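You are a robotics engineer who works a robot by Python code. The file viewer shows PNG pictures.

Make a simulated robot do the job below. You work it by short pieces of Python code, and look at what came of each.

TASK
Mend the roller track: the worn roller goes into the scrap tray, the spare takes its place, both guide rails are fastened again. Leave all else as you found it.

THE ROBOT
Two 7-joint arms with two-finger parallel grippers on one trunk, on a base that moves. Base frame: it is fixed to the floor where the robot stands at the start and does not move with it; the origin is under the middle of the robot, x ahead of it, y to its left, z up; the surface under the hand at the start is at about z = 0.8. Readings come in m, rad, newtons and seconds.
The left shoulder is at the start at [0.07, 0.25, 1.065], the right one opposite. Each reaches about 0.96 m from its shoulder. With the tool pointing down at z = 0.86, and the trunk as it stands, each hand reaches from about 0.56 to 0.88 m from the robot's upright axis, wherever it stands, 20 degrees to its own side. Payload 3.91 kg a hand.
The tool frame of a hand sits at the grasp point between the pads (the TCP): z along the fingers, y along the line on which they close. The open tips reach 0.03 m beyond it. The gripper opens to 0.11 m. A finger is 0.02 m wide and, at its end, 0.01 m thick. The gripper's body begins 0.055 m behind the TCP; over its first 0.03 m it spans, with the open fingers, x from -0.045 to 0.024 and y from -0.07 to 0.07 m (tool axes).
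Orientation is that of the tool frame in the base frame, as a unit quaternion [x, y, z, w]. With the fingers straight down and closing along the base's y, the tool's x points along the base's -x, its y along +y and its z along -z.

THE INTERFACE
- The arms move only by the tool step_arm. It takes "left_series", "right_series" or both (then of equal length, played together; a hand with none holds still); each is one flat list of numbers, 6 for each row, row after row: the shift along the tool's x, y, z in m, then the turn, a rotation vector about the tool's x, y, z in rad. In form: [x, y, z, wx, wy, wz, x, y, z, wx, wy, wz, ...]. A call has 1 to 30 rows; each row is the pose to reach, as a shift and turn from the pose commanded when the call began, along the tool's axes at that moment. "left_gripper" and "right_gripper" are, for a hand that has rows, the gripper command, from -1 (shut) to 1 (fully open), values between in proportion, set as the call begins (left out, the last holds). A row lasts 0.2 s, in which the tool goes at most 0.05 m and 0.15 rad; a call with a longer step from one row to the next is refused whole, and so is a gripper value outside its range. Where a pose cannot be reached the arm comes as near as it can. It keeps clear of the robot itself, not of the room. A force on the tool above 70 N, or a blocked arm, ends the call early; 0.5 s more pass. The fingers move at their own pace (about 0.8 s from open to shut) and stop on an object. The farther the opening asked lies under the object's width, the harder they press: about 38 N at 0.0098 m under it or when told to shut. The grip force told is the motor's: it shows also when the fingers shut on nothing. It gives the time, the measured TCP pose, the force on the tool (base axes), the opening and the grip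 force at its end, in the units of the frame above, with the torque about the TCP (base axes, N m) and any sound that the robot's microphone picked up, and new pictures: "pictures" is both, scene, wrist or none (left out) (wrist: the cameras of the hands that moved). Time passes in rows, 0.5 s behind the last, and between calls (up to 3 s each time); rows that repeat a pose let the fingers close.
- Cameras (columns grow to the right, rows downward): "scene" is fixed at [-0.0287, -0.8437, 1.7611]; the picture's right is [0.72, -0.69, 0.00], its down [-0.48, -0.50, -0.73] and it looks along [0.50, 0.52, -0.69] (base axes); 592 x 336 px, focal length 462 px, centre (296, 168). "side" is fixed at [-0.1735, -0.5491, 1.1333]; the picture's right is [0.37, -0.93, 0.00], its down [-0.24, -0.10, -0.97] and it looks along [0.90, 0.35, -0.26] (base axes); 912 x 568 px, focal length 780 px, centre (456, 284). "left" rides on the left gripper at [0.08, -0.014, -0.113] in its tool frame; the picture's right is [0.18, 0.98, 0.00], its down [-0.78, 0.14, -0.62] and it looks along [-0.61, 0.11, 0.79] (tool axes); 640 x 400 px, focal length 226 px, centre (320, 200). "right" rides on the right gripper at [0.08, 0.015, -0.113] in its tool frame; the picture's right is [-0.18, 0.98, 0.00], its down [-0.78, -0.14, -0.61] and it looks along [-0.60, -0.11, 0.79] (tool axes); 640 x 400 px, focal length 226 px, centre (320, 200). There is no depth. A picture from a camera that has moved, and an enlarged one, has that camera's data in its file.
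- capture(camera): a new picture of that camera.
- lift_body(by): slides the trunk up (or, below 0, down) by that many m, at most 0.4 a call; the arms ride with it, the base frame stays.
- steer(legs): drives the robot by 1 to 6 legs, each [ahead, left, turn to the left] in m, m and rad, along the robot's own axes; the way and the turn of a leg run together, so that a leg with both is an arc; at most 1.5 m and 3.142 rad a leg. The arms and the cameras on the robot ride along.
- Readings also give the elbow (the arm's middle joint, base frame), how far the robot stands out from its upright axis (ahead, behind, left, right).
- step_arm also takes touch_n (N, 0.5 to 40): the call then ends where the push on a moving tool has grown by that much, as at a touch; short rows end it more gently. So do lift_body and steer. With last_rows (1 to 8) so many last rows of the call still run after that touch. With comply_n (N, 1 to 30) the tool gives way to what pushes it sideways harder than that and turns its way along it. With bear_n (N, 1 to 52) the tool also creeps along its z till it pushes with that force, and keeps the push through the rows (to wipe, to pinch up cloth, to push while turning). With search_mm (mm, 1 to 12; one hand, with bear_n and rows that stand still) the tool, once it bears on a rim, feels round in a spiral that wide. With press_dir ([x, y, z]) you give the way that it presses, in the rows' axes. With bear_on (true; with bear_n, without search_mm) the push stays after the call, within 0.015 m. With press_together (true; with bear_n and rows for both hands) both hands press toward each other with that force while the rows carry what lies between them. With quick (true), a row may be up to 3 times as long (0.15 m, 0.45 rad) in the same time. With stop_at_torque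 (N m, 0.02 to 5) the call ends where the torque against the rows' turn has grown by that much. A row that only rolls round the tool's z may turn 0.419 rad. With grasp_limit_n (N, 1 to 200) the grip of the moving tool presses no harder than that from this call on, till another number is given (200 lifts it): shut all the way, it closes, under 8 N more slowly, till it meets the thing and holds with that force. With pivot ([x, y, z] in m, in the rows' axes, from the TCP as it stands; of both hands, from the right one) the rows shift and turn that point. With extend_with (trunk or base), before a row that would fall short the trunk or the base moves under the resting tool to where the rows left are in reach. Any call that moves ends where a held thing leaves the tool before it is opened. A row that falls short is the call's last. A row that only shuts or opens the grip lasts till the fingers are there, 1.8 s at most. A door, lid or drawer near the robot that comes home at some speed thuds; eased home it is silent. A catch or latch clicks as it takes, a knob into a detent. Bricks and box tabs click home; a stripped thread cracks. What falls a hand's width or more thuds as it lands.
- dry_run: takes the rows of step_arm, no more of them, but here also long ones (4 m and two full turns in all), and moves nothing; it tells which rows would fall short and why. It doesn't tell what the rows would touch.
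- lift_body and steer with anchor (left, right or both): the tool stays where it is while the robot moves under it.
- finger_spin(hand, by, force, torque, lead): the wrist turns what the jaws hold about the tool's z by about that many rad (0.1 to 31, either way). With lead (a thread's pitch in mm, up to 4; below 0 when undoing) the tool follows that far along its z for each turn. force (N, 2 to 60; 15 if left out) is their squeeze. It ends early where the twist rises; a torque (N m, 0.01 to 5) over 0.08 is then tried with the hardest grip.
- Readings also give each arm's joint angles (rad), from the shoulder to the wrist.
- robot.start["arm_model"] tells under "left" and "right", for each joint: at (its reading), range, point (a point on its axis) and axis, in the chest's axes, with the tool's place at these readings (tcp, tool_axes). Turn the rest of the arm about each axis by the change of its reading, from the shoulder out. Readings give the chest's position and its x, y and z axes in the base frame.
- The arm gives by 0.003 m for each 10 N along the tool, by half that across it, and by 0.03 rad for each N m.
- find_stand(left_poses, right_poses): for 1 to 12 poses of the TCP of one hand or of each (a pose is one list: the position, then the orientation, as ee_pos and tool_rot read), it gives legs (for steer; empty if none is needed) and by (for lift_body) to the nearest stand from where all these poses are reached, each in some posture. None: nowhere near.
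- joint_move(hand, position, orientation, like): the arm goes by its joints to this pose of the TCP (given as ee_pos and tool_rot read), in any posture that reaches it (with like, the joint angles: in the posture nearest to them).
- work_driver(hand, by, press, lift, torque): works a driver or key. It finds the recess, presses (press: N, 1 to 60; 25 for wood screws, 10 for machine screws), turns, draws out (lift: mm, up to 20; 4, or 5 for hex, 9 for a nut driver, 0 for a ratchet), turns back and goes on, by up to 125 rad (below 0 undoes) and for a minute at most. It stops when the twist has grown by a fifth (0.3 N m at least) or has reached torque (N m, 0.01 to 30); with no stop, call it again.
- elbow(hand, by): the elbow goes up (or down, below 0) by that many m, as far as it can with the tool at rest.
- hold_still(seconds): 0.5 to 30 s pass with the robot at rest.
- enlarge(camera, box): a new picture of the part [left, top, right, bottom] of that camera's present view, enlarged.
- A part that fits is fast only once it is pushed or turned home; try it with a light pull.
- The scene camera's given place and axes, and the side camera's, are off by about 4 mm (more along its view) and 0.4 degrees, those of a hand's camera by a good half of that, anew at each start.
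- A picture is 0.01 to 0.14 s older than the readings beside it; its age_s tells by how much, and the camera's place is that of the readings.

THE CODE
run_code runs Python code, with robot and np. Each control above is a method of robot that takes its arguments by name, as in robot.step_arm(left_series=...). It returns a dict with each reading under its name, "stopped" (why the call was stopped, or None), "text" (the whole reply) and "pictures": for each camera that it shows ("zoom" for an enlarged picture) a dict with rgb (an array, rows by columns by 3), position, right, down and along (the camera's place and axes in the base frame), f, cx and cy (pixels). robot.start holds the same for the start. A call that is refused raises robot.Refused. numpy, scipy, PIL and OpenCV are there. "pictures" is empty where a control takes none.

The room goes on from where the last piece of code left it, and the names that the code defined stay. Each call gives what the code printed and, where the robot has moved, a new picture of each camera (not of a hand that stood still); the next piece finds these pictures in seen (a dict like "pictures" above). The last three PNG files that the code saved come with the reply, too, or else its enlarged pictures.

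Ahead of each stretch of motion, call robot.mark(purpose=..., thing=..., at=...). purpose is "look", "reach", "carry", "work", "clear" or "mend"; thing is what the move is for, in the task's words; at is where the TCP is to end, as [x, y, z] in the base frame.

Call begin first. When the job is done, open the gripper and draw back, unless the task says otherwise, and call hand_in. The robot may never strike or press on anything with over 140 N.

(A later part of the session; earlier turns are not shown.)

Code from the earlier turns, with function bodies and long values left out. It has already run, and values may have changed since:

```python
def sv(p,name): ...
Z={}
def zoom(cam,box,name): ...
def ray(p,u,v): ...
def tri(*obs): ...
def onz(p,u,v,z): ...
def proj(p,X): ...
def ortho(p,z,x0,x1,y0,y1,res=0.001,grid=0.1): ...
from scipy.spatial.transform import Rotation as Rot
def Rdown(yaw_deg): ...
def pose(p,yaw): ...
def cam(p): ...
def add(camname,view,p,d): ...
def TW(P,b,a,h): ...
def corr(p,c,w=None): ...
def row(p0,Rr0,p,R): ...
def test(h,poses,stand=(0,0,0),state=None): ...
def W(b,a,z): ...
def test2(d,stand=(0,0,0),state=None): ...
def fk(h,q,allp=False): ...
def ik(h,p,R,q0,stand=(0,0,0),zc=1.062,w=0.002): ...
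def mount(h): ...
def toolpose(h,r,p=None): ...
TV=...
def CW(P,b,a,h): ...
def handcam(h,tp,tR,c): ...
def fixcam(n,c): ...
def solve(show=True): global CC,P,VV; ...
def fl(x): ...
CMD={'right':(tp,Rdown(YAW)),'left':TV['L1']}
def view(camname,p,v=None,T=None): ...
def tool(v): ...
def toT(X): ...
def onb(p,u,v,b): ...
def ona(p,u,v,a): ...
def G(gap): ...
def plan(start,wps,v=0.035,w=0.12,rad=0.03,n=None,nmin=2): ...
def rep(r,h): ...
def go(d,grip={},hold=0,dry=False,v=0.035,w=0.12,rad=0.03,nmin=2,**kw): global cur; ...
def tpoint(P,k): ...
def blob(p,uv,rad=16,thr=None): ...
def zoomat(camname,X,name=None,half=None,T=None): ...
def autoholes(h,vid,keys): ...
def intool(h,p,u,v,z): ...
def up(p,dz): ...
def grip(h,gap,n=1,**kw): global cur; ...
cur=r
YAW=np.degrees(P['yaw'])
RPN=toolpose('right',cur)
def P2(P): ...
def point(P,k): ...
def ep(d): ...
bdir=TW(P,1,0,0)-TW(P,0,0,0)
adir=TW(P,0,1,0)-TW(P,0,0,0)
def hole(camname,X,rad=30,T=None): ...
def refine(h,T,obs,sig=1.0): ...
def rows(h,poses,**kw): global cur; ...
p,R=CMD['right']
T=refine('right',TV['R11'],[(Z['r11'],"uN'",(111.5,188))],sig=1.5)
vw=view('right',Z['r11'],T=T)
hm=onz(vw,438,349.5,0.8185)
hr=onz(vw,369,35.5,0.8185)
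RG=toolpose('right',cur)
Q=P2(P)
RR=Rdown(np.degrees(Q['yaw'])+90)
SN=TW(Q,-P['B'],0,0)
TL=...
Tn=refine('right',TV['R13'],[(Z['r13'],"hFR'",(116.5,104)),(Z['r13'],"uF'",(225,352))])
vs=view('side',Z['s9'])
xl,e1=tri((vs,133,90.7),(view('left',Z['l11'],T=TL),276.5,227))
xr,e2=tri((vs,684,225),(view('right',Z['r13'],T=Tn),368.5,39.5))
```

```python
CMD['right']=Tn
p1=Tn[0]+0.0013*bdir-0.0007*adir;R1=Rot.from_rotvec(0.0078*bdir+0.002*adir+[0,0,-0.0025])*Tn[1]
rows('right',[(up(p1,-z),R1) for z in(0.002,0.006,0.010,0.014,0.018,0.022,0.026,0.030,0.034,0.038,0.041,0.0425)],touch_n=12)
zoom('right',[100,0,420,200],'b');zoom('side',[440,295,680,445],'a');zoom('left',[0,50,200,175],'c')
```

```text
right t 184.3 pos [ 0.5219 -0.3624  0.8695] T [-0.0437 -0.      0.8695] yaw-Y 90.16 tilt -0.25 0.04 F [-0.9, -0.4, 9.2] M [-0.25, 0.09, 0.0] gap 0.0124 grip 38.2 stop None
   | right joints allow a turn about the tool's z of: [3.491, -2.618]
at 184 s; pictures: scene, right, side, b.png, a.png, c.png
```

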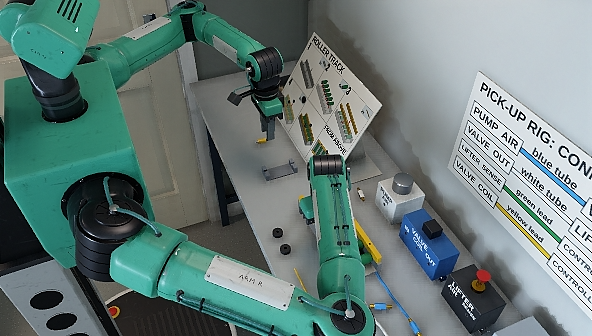

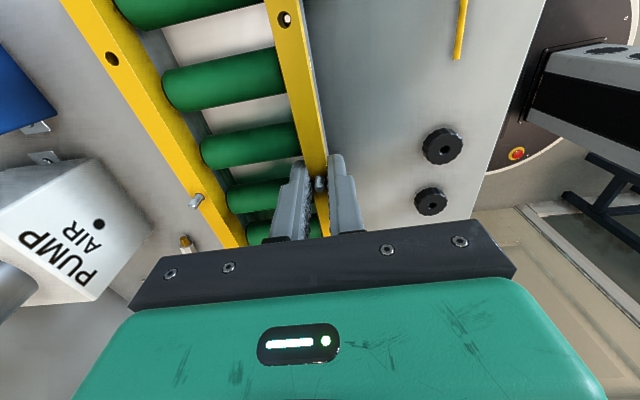

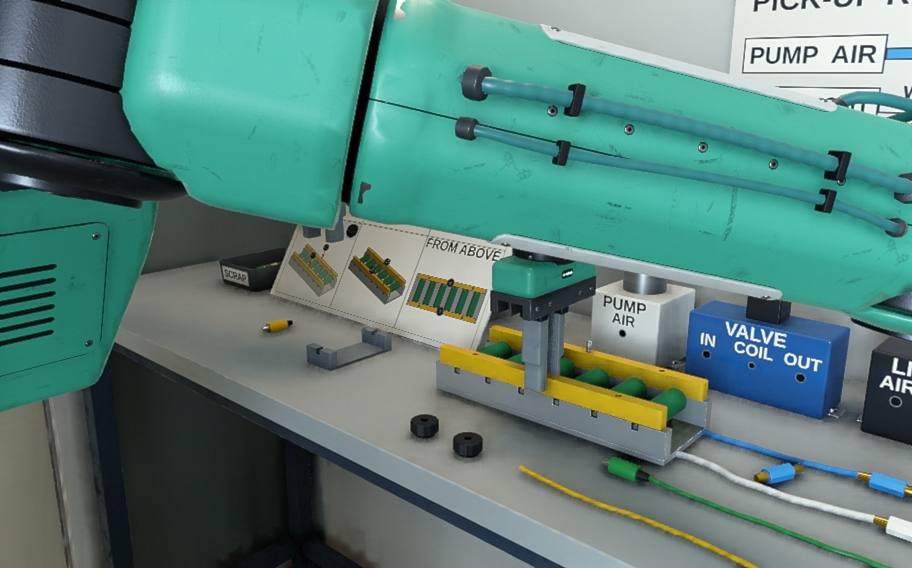

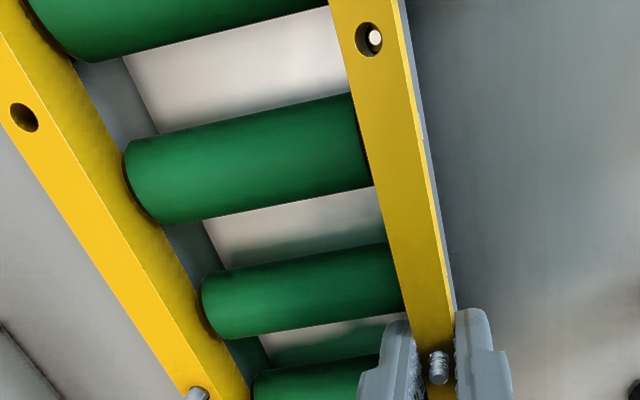

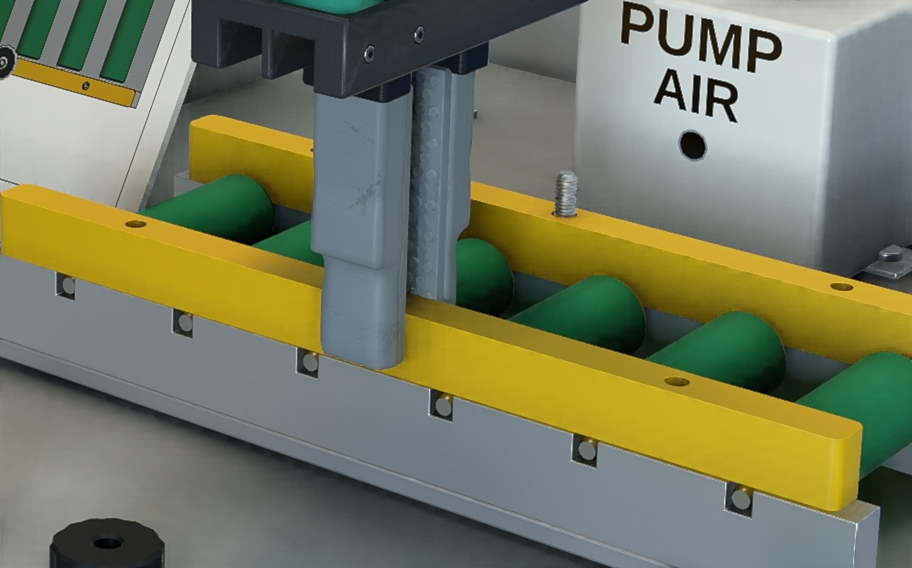

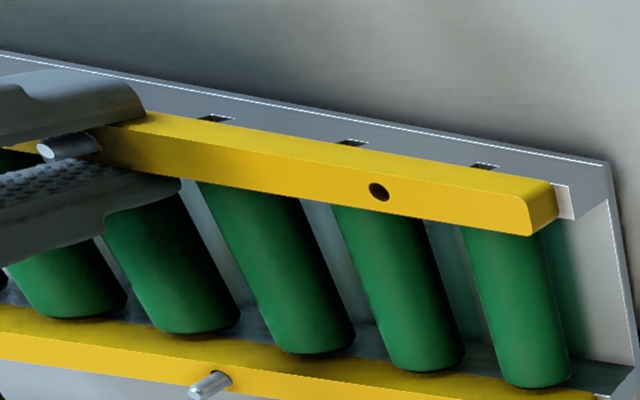

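```python
T=refine('right',toolpose('right',cur),[(Z['b'],"hFR'",(24,117.5)),(Z['b'],"qNR'",(375,37))],sig=1.5)
zoom('right',[370,110,500,230],'nuts_r');zoom('side',[380,390,532,485],'nuts_s')
robot.mark(purpose='clear',thing='near guide rail',at=fl(up(SN,0.045)))
grip('right',0.038)
CMD['right']=toolpose('right',cur)
NG2=W(-0.1372,0.0697,0.834)
robot.mark(purpose='reach',thing='thumb nut of the far guide rail',at=fl(NG2))
p,R=CMD['right']
go({'right':[(up(p,0.052),RR),(up(NG2,0.07),RR),(up(NG2,0.004),RR)]},rad=[0.02,0.035],v=0.025)
TV['R14']=toolpose('right',cur)
zoom('right',[240,130,400,230],'r14')
```

```text
refine right [-0.      0.0002  0.0001 -0.     -0.      0.0001] [-0.1  0.2  0.1 -0.1]
right t 185.8 pos [ 0.5224 -0.3623  0.8697] T [-0.0433  0.0002  0.8697] yaw-Y 89.90 tilt -0.09 0.07 F [0.3, 0.2, 0.1] M [0.0, -0.03, 0.01] gap 0.0385 grip 0.1 stop None
   | right joints allow a turn about the tool's z of: [3.491, -2.618]
right t 188.4 pos [ 0.455  -0.267   0.8338] T [-0.1384  0.0679  0.8338] yaw-Y 89.90 tilt -0.09 0.07 F [-0.6, 1.0, 0.6] M [-0.01, -0.01, -0.02] gap 0.0385 grip 0.0 stop None
   | right joints allow a turn about the tool's z of: [3.316, -2.967]
   err mm [-1.3452 -1.3812 -3.7893]
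at 188 s; pictures: scene, right, side, nuts_r.png, nuts_s.png, r14.png
```

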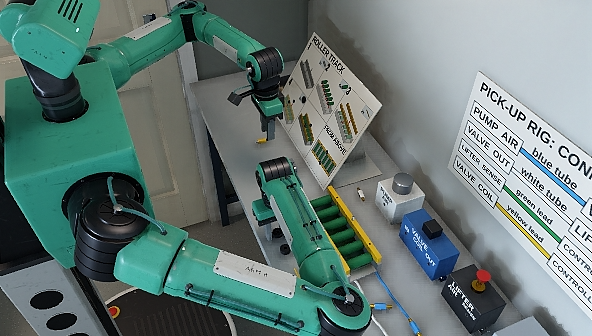

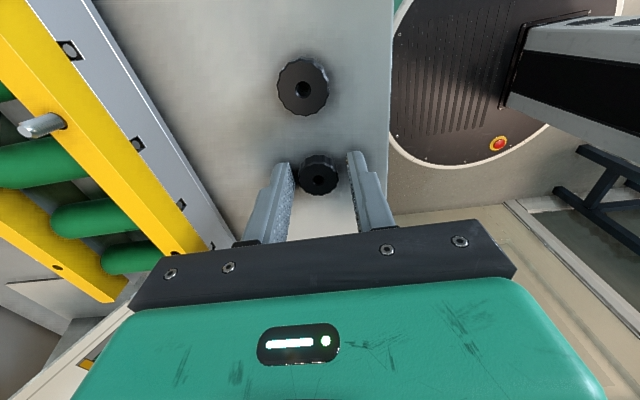

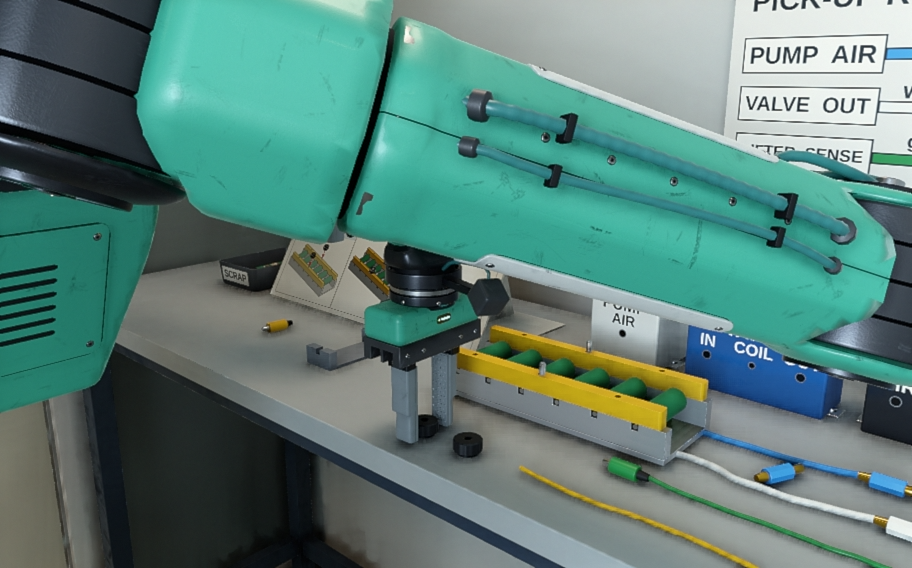

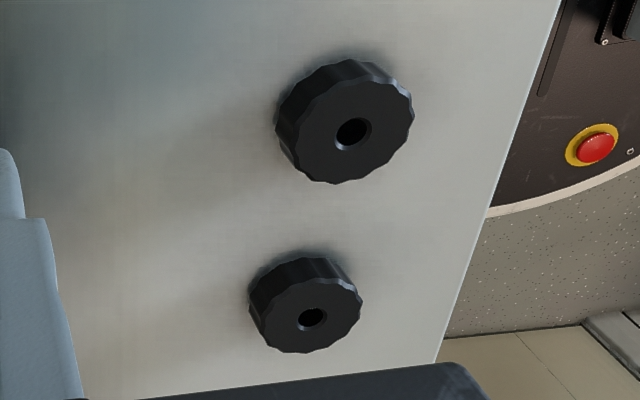

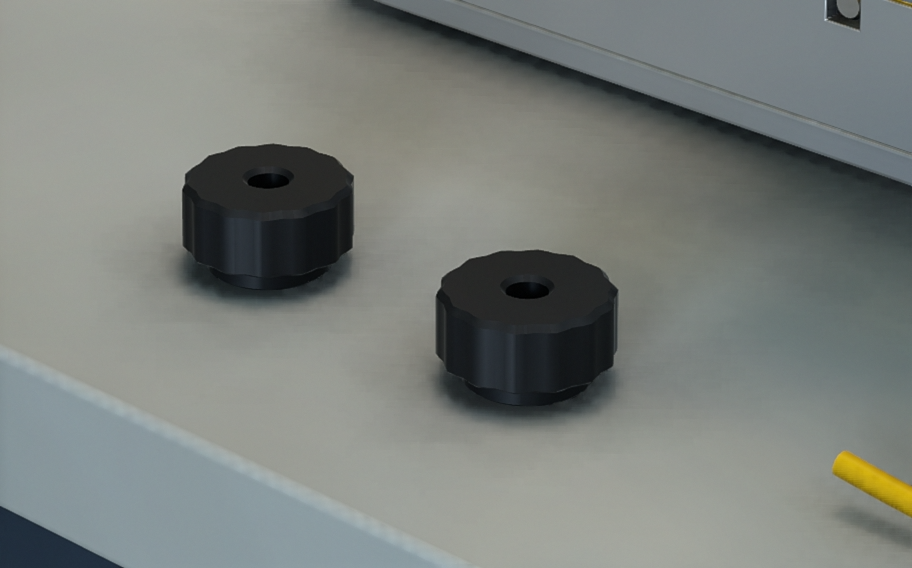

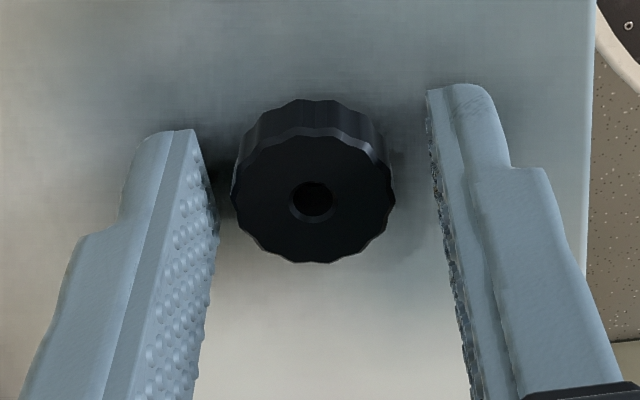

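```python
vs=view('side',Z['nuts_s']);vr=view('right',Z['nuts_r'],T=T)
NT2,e=tri((vs,268.5,178),(vr,312,319));print(toT(NT2),e)
NT1,e=tri((vs,527,287),(vr,353,134));print(toT(NT1),e)
tp,tR=TV['R14'];n_t=intool('right',Z['r14'],312,202,tp[2]-0.8153);print(n_t*1000,toT(tp+tR.apply(n_t)),cur['right_elbow'],cur['right_joint angles'])
CMD['right']=(tp,tR)
g=tp+tR.apply(n_t);g[2]=0.8338
go({'right':[(g,RR)]},nmin=2)
grip('right',0.0)
NG=toolpose('right',cur);CMD['right']=NG
zoom('right',[240,130,400,230],'r15')
UF=point(P,"uF'");UN=point(P,"uN'")
robot.mark(purpose='carry',thing='thumb nut of the far guide rail',at=fl([UF[0],UF[1],0.889]))
RF=Rdown(YAW+150)
go({'right':[(up(NG[0],0.092),Rdown(YAW+100)),(np.array([UF[0],UF[1],0.926]),RF),(np.array([UF[0],UF[1],0.905]),RF)]},rad=[0.035,0.018],v=0.028)
TV['R16']=toolpose('right',cur)
zoom('right',[240,130,400,230],'r16');zoom('side',[520,285,672,380],'s10');zoom('left',[10,130,130,205],'l12')
```

```text
[-0.1369  0.0705  0.8155] [0.0003 0.0003]
[-0.1393  0.0143  0.8154] [0.0003 0.0003]
[-1.9006 -1.3075 18.9107] [-0.1367  0.0699  0.8153] [0.292, -0.5994, 1.0258] [1.189, 0.639, -1.52, 2.162, 1.213, -1.59, -0.056]
right t 189.2 pos [ 0.4586 -0.2648  0.8326] T [-0.1357  0.0712  0.8326] yaw-Y 89.90 tilt -0.09 0.07 F [0.9, 0.3, -0.2] M [-0.02, -0.02, 0.0] gap 0.0385 grip 0.1 stop None
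   | right joints allow a turn about the tool's z of: [3.316, -2.967]
   err mm [ 1.8357  1.1034 -0.3244]
right t 189.8 pos [ 0.4576 -0.2652  0.8334] T [-0.1365  0.0705  0.8334] yaw-Y 90.16 tilt -0.19 0.13 F [0.1, 0.2, 0.2] M [0.0, 0.02, 0.01] gap 0.027 grip 38.7 stop None
   | right joints allow a turn about the tool's z of: [3.316, -2.967]
right t 192.7 pos [ 0.6022 -0.3891  0.9058] T [0.0409 0.0013 0.9058] yaw-Y 149.99 tilt 0.10 -0.21 F [-0.6, 0.2, 0.2] M [0.03, 0.01, 0.01] gap 0.027 grip 37.6 stop None
   | right joints allow a turn about the tool's z of: [4.712, -1.396]
   err mm [-0.3886  1.4756  1.2826]
at 193 s; pictures: scene, right, side, r16.png, s10.png, l12.png
```

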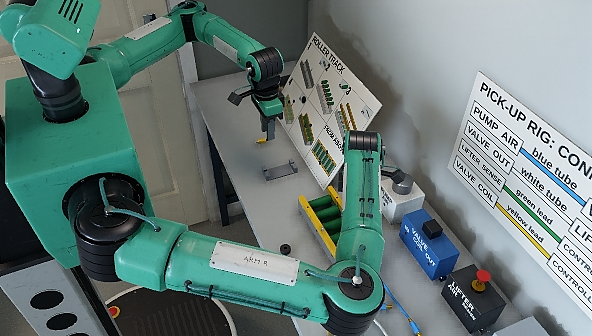

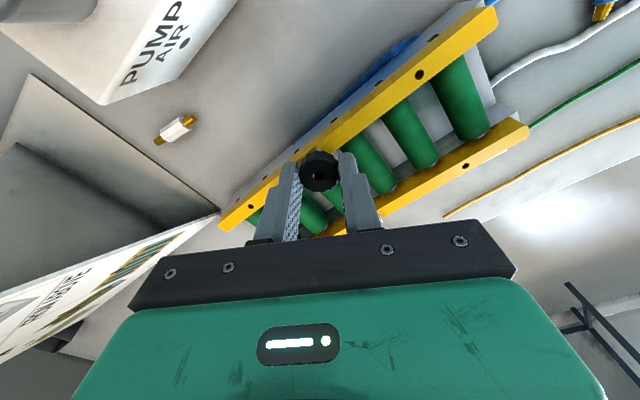

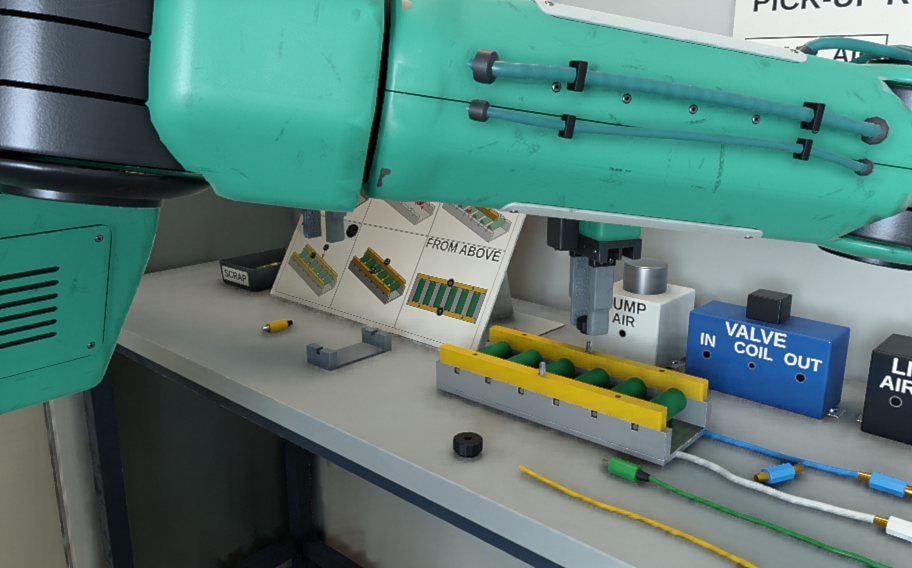

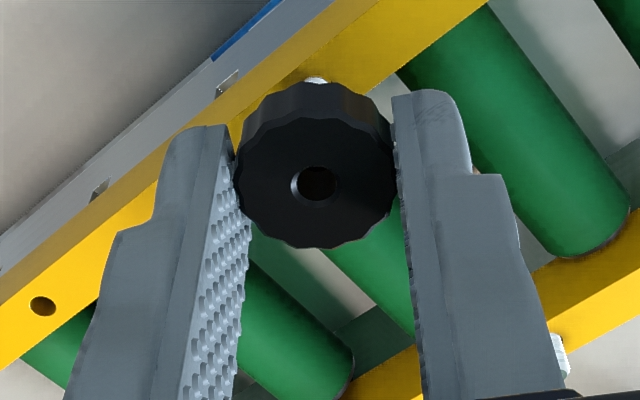

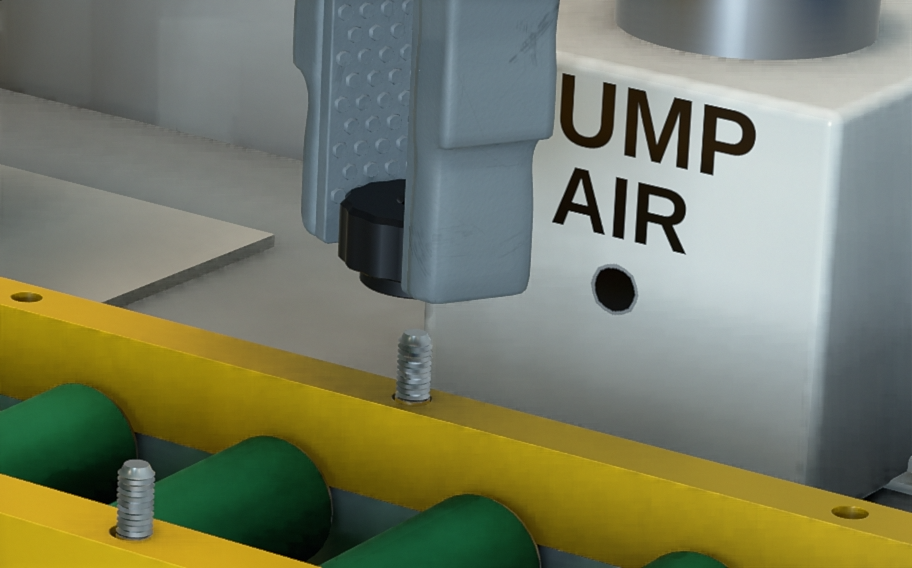

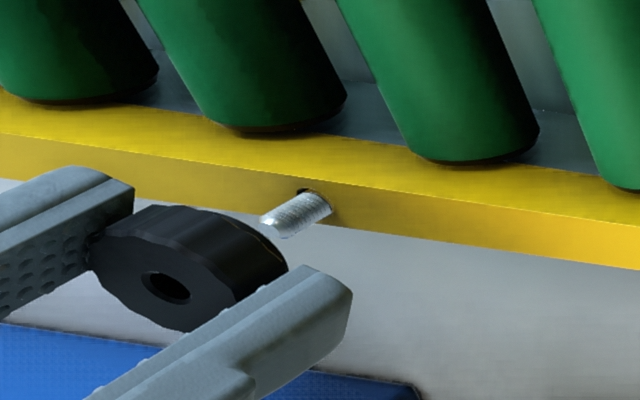

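```python
obs=[]
for k in("hFR'","hNR'"):
    z,vw=zoomat('right',point(P,k));uv=proj(vw,point(P,k));b=blob(z,uv,36);obs.append((z,k,b[0]))
obs.append((Z['r16'],"hFL'",(43,306.5)))
Tn=refine('right',TV['R16'],obs,sig=2)
TL=refine('left',toolpose('left',cur),[(Z['l12'],"uF'",(270,230))])
vs=view('side',Z['s10']);vl=view('left',Z['l12'],T=TL);vr=view('right',Z['r16'],T=Tn)
x,e=tri((vl,166,287),(vr,315,184));print('nut top',toT(x),e,'in tool',Tn[1].inv().apply(x-Tn[0])*1000,'stud',toT(UF),'tool',toT(Tn[0]))
print(intool('right',Z['r16'],315,184,0.0185)*1000)
d=(x-vs['position'])@vs['along'];print('side pred',proj(vs,x),'left edge pred',proj(vs,x)[0]-0.014*vs['f']/d,'stud',proj(vs,UF))
print((Tn[1]*RF.inv()).as_rotvec())
sv(Z['r15'],'a.png')
```

```text
refine right [-0.0002 -0.0005 -0.0003 -0.0001 -0.0002  0.001 ] [-0.2  0.9  0.7 -1.3 -0.3 -0.2]
refine left [-0.0003 -0.0003  0.0002 -0.0006  0.0003 -0.0007] [-0.1 -0. ]
nut top [0.043  0.0002 0.8872] [0.0004 0.0004] in tool [ 1.4139  0.2044 18.7622] stud [0.0428 0.0004 0.8644] tool [0.0419 0.0012 0.906 ]
[ 1.7404 -0.1206 18.5   ]
side pred [422.7772 208.6134] left edge pred 342.83646358459896 stud [415.1006 332.1917]
[-0.0048  0.0021  0.0016]
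at 193 s; pictures: a.png
```

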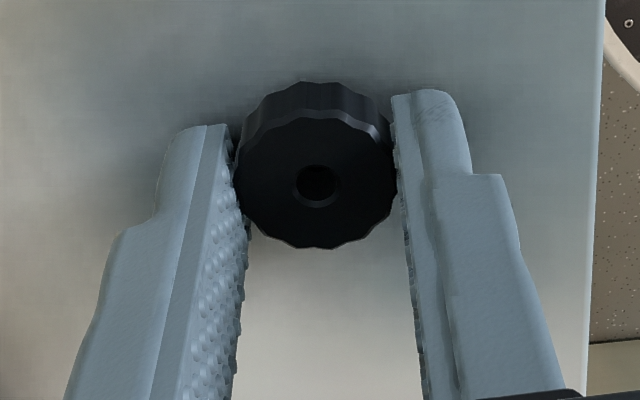

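```python
CMD['right']=Tn
p1=Tn[0]+0.0001*bdir-0.0002*adir;R1=Rot.from_rotvec([0.004,-0.0018,0])*Tn[1]
rows('right',[(up(p1,-z),R1) for z in(0.003,0.006,0.009,0.012,0.015,0.017,0.019,0.0205)],touch_n=5)
zoom('right',[240,130,400,230],'b');zoom('side',[520,285,672,380],'a');zoom('left',[10,130,130,205],'c')
```

```text
right t 194.9 pos [ 0.6027 -0.3896  0.8888] T [0.0415 0.001  0.8888] yaw-Y 149.89 tilt -0.10 -0.05 F [-0.1, -0.7, 0.5] M [-0.07, 0.02, -0.01] gap 0.027 grip 38.5 stop stopped in row 8 (right hand): the force on the tool changed by as much as was asked; the commanded pose now lies on the row's line, as far along as the tool got
   | right joints allow a turn about the tool's z of: [4.712, -1.396]
   | stopped in row 8 (right hand): the force on the tool changed by as much as was asked; the commanded pose now lies on the row's line, as far along as the tool got
at 195 s; pictures: scene, right, side, b.png, a.png, c.png
```

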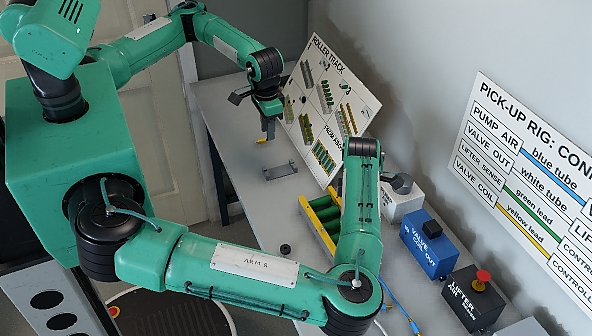

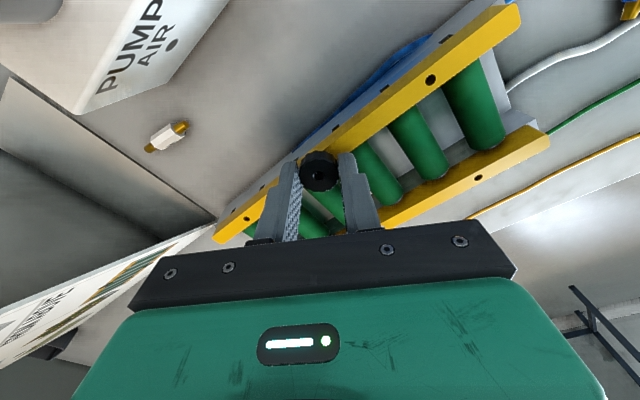

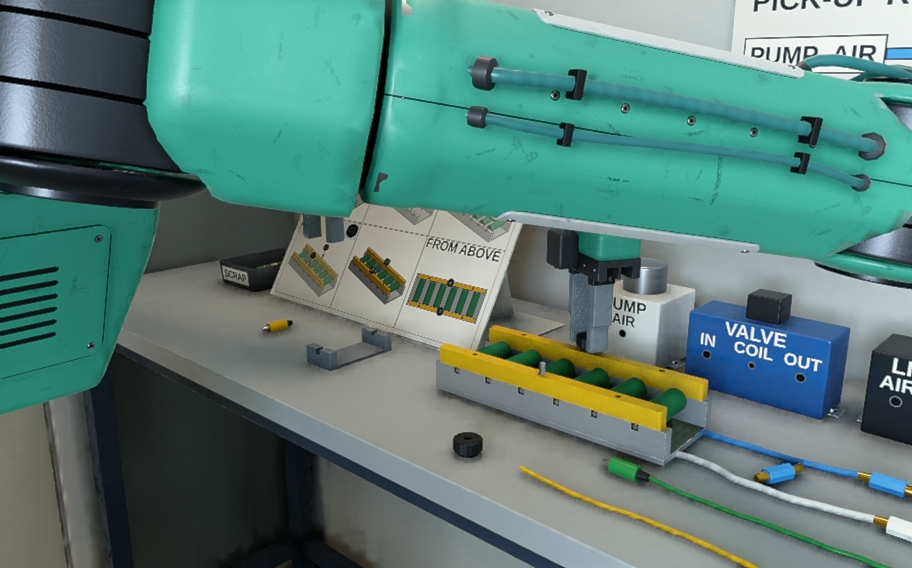

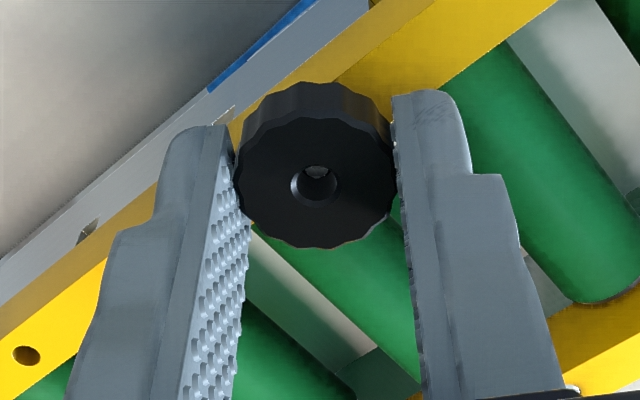

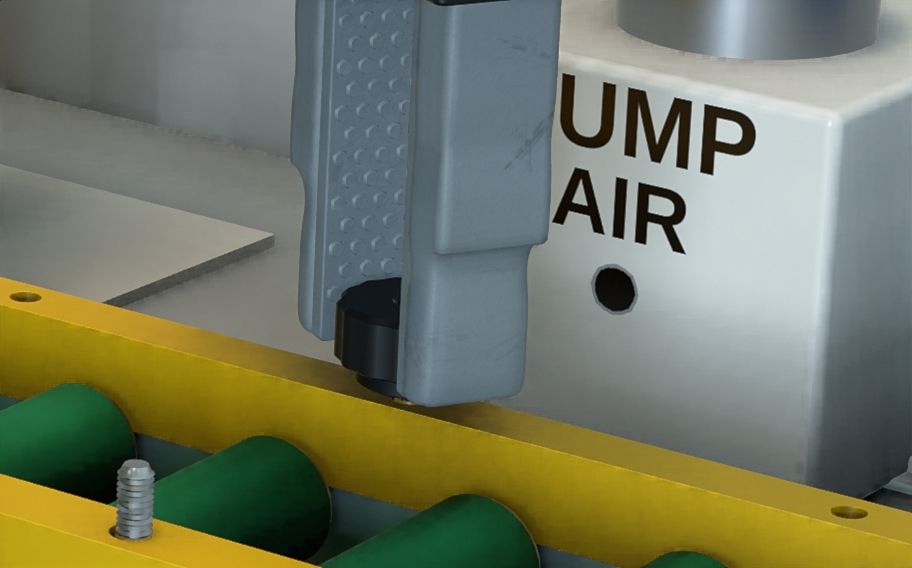

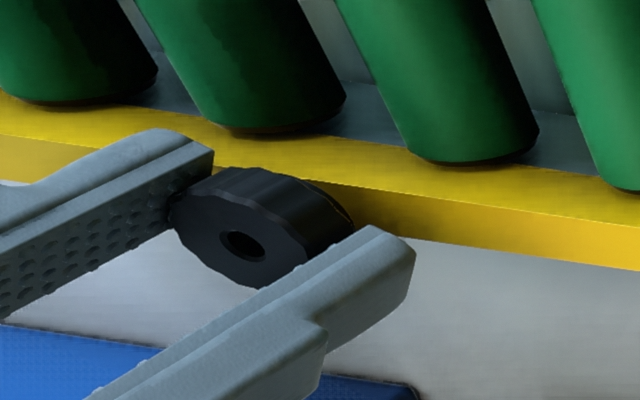

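```python
robot.mark(purpose='work',thing='thumb nut of the far guide rail',at=fl([UF[0],UF[1],0.886]))
def first_turn(px,py=0.0,ang=3.1):
    global cur
    for n in (10,22):
        try:
            r=robot.step_arm(right_series=fl(sum([[0,0,0,0,0,ang*(i+1)/n] for i in range(n)],[])),pivot=[px,py,0.02],bear_n=3,stop_at_torque=0.2);break
        except robot.Refused as e: print('refused',e);r=None
    if r: cur=r;rep(r,'right')
    return r
first_turn(0.0015)
zoom('right',[240,130,400,230],'b');zoom('side',[520,285,672,380],'a');zoom('left',[10,130,130,205],'c')
```

```text
right t 197.5 pos [ 0.6046 -0.3918  0.8884] T [ 0.044  -0.0004  0.8884] yaw-Y -27.75 tilt -0.05 0.11 F [0.5, -0.7, 2.2] M [-0.24, 0.15, -0.01] gap 0.027 grip 37.9 stop None
   | right joints allow a turn about the tool's z of: [1.571, -4.363]
at 198 s; pictures: scene, right, side, b.png, a.png, c.png
```

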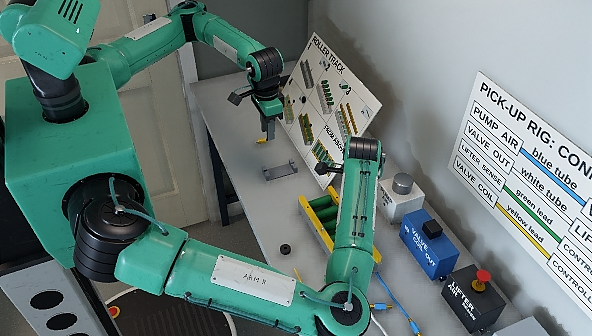

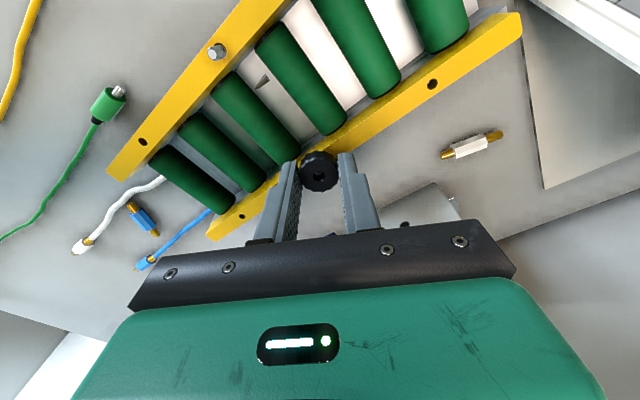

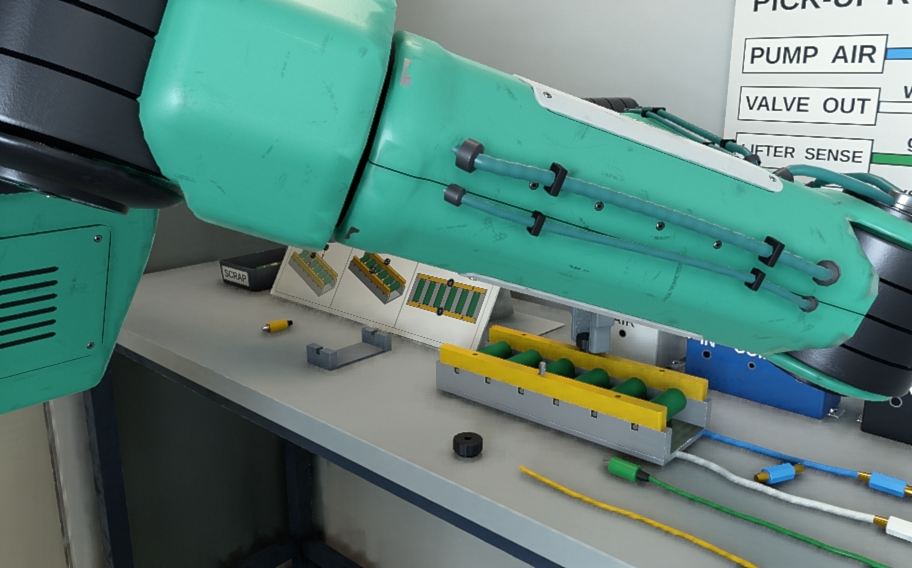

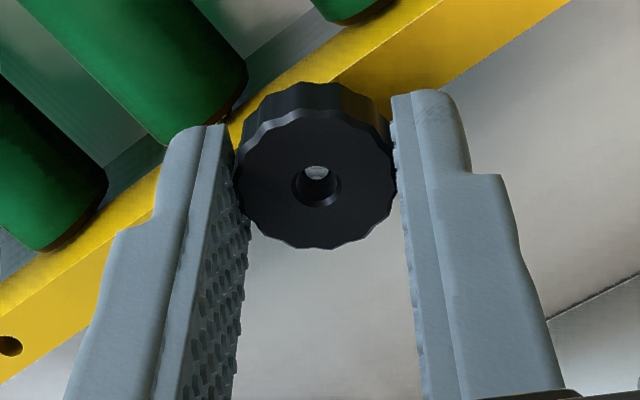

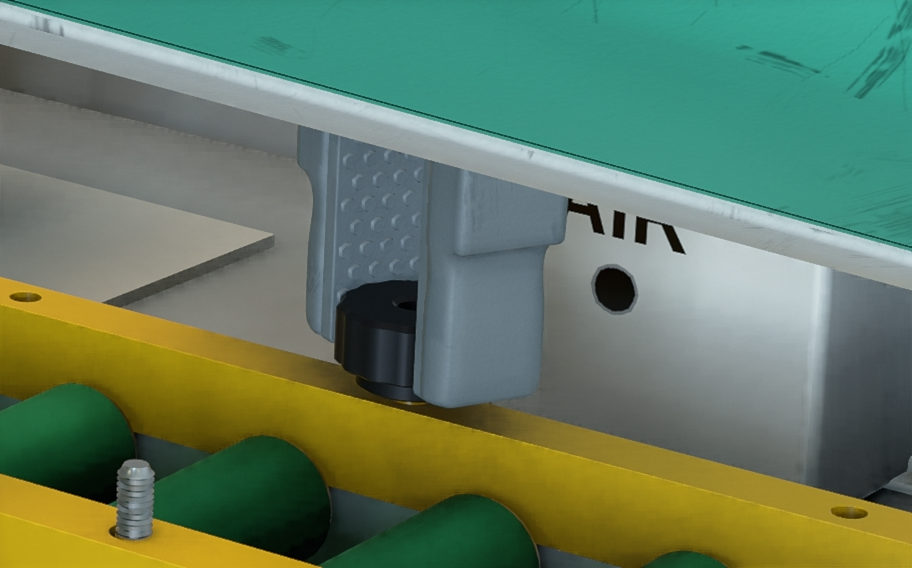

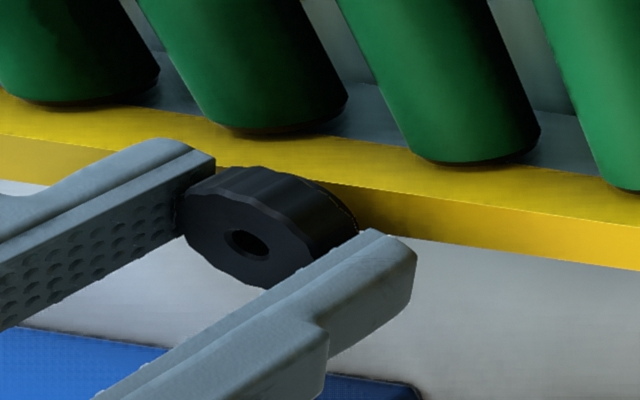

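```python
def wind_back(px,py=0.0,dz=0.0,ang=3.0):
    global cur
    grip('right',0.037)
    n=8;rw=[[px,py,dz,0,0,-0.12]]+[[px,py,dz,0,0,-0.12-(ang-0.12)*(i+1)/n] for i in range(n)]
    r=robot.step_arm(right_series=fl(sum(rw,[])));cur=r;rep(r,'right')
wind_back(0.0015,dz=-0.0004)
z=zoom('right',[240,130,400,230],'b0')
r=robot.finger_spin(hand='right',by=22,force=20,torque=0.35,lead=1.0);cur=r;rep(r,'right')
zoom('right',[240,130,400,230],'b');zoom('side',[520,285,672,380],'a');print(cur['right_elbow'],cur['right_joint angles'])
```

```text
right t 198.1 pos [ 0.6056 -0.3912  0.8875] T [0.0448 0.0005 0.8875] yaw-Y -27.49 tilt -0.11 -0.05 F [0.6, -0.6, 0.1] M [-0.01, 0.0, 0.0] gap 0.0368 grip 0.0 stop None
   | right joints allow a turn about the tool's z of: [1.571, -4.363]
right t 200.4 pos [ 0.6041 -0.3905  0.8874] T [0.0431 0.0006 0.8874] yaw-Y 144.36 tilt 0.20 0.11 F [-0.6, 0.1, -0.3] M [0.01, 0.01, 0.0] gap 0.0368 grip 0.1 stop None
   | right joints allow a turn about the tool's z of: [4.538, -1.396]
right t 243.7 pos [ 0.604  -0.3911  0.8838] T [0.0432 0.     0.8838] yaw-Y 61.59 tilt -0.28 0.23 F [-0.3, -0.4, 0.0] M [-0.02, 0.02, -0.01] gap 0.0417 grip 0.0 stop the twist at the wrist rose to the torque asked for
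   | fingers rolled: 17.034
   | strokes: 8
   | stopped: the twist at the wrist rose to the torque asked for
[0.2946, -0.584, 0.9991] [1.077, 0.588, -1.063, 1.695, 1.182, -1.812, -0.117]
at 244 s; pictures: scene, right, side, b0.png, b.png, a.png
```

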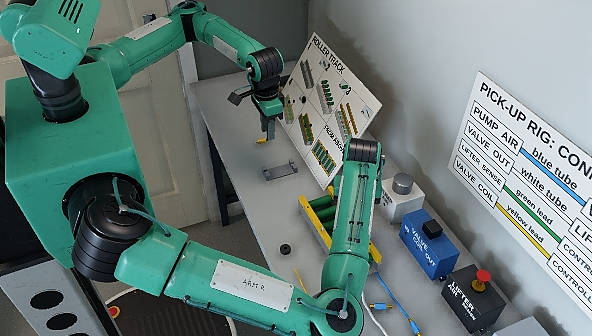

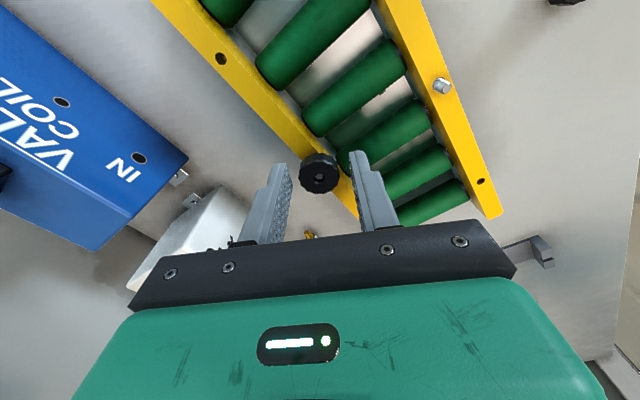

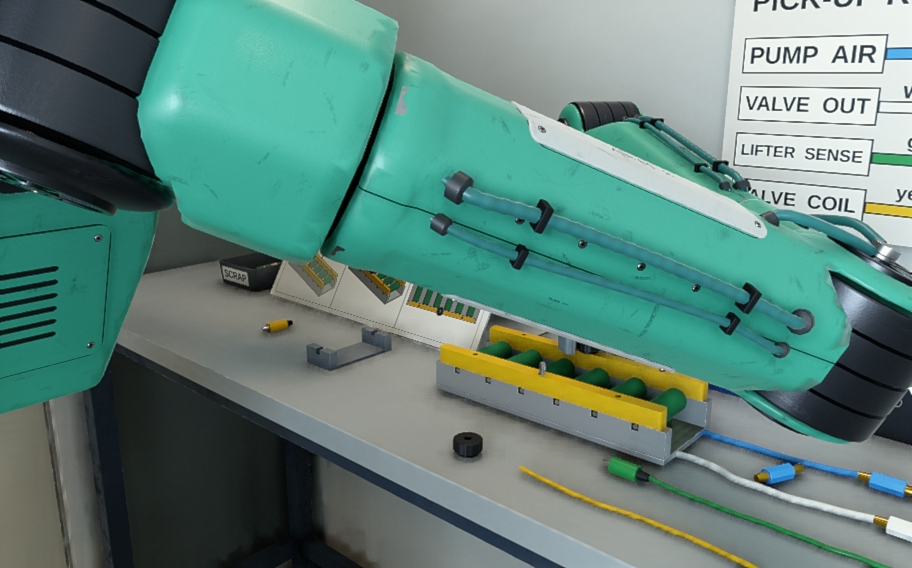

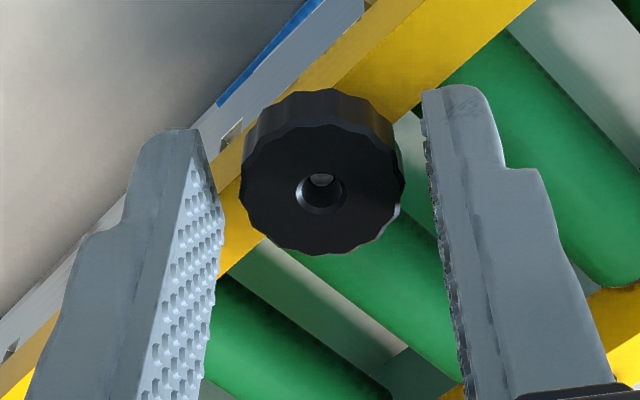

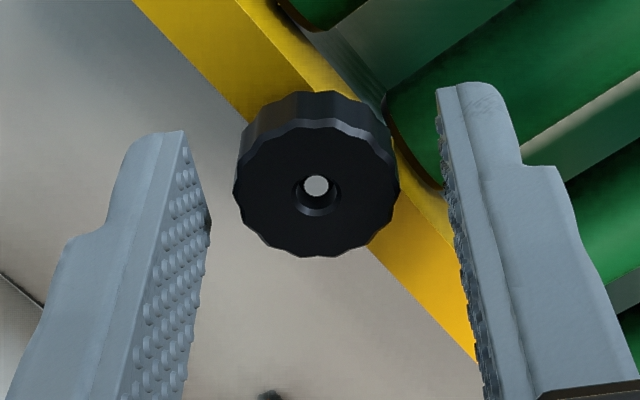

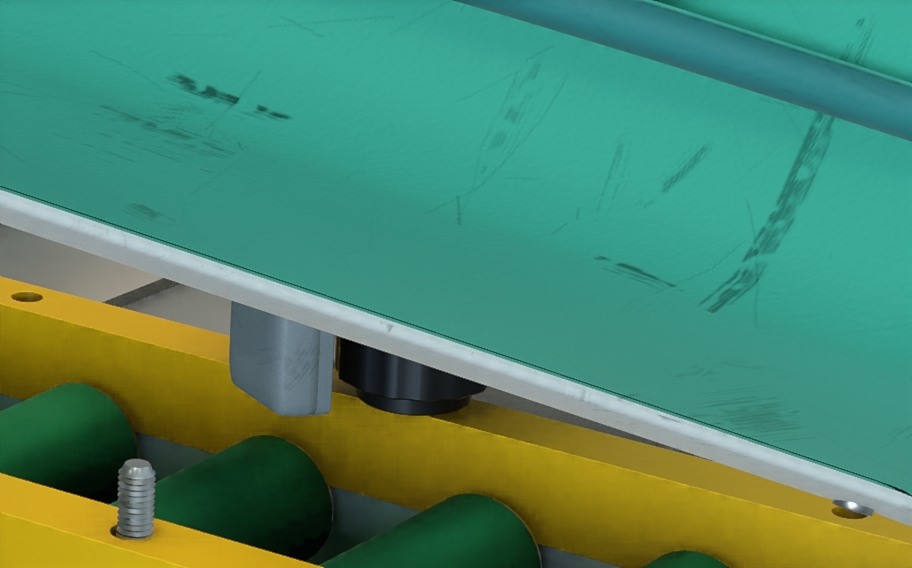

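```python
CMD['right']=toolpose('right',cur);p,R=CMD['right']
NG1=np.array([NT1[0],NT1[1],0.834])
robot.mark(purpose='reach',thing='thumb nut of the near guide rail',at=fl(NG1))
go({'right':[(up(p,0.04),R),(up(NG1,0.088),RR),(up(NG1,0.002),RR)]},grip={'right':0.038},rad=[0.02,0.04],v=0.027)
TV['R17']=toolpose('right',cur)
zoom('right',[240,130,400,230],'r17');print(cur['right_elbow'])
```

```text
right t 246.8 pos [ 0.4368 -0.3157  0.8366] T [-0.1395  0.0159  0.8366] yaw-Y 89.90 tilt -0.08 0.48 F [0.8, 0.0, 1.1] M [-0.01, -0.02, -0.02] gap 0.0379 grip 0.1 stop None
   | right joints allow a turn about the tool's z of: [3.316, -2.793]
   err mm [0.6891 1.2041 0.6132]
[0.2325, -0.6269, 1.0023]
at 247 s; pictures: scene, right, side, r17.png
```

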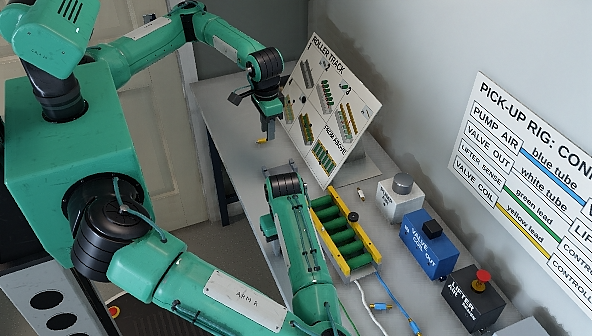

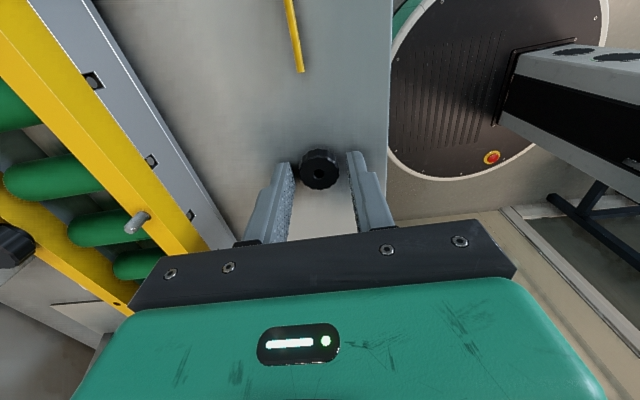

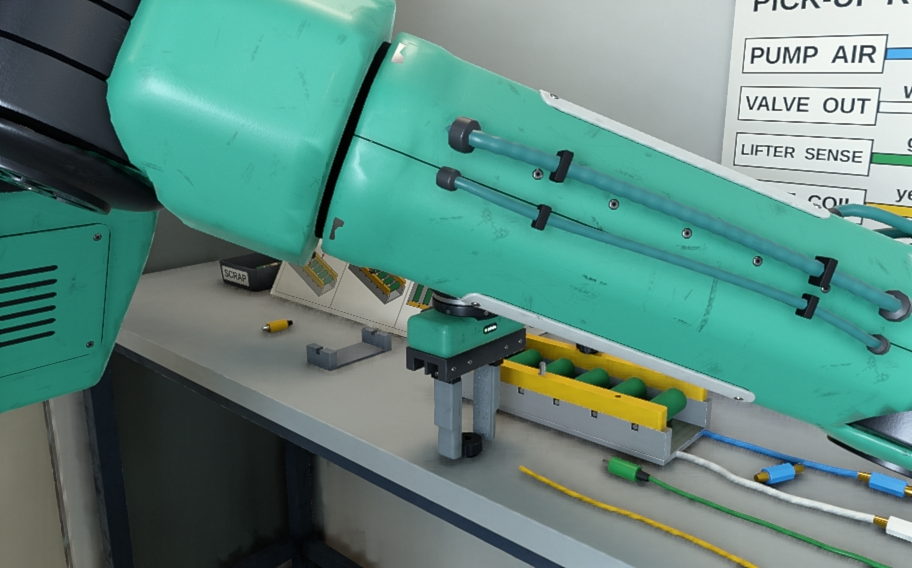

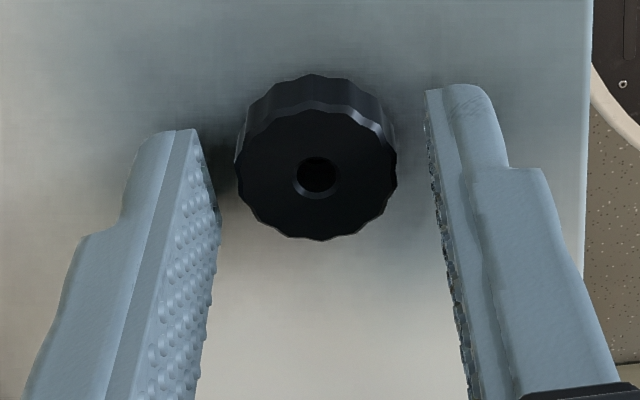

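```python
tp,tR=TV['R17'];n_t=intool('right',Z['r17'],315.5,177.5,tp[2]-0.8153);print(n_t*1000,toT(tp+tR.apply(n_t)),(tR*RR.inv()).as_rotvec())
CMD['right']=(tp,tR)
g=tp+tR.apply(n_t);g=tp+0.8*(g-tp);g[2]=0.834
go({'right':[(g,RR)]},nmin=2)
grip('right',0.0)
NG=toolpose('right',cur);CMD['right']=NG
zoom('right',[240,130,400,230],'r18')
robot.mark(purpose='carry',thing='thumb nut of the near guide rail',at=fl([UN[0],UN[1],0.889]))
go({'right':[(up(NG[0],0.088),Rdown(YAW+115)),(np.array([UN[0],UN[1],0.924]),RF),(np.array([UN[0],UN[1],0.905]),RF)]},rad=[0.035,0.018],v=0.025)
TV['R19']=toolpose('right',cur)
zoom('right',[240,130,400,230],'r19');zoom('side',[470,305,622,400],'s11');zoom('left',[0,55,120,130],'l13')
```

```text
[ 1.2687 -0.143  21.3132] [-0.139   0.0145  0.8153] [ 0.0069 -0.001  -0.0032]
right t 247.5 pos [ 0.4369 -0.3176  0.8337] T [-0.1388  0.0142  0.8337] yaw-Y 89.90 tilt 0.05 -0.32 F [0.6, 0.1, -0.6] M [-0.02, -0.01, -0.04] gap 0.0379 grip 0.0 stop None
   | right joints allow a turn about the tool's z of: [3.316, -2.793]
   err mm [ 0.106  -0.8489  0.6892]
right t 248.1 pos [ 0.4369 -0.3175  0.8339] T [-0.1388  0.0143  0.8339] yaw-Y 89.90 tilt 0.05 -0.32 F [0.4, -0.4, -1.1] M [0.02, -0.01, 0.0] gap 0.0264 grip 38.0 stop None
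   | right joints allow a turn about the tool's z of: [3.316, -2.793]
right t 250.9 pos [ 0.5234 -0.3624  0.9032] T [-0.0423  0.0005  0.9032] yaw-Y 150.25 tilt -0.16 -0.20 F [0.0, 0.2, -0.2] M [-0.03, 0.01, 0.0] gap 0.0264 grip 38.0 stop None
   | right joints allow a turn about the tool's z of: [4.538, -1.571]
   err mm [ 1.2013 -0.2201 -1.928 ]
at 251 s; pictures: scene, right, side, r19.png, s11.png, l13.png
```

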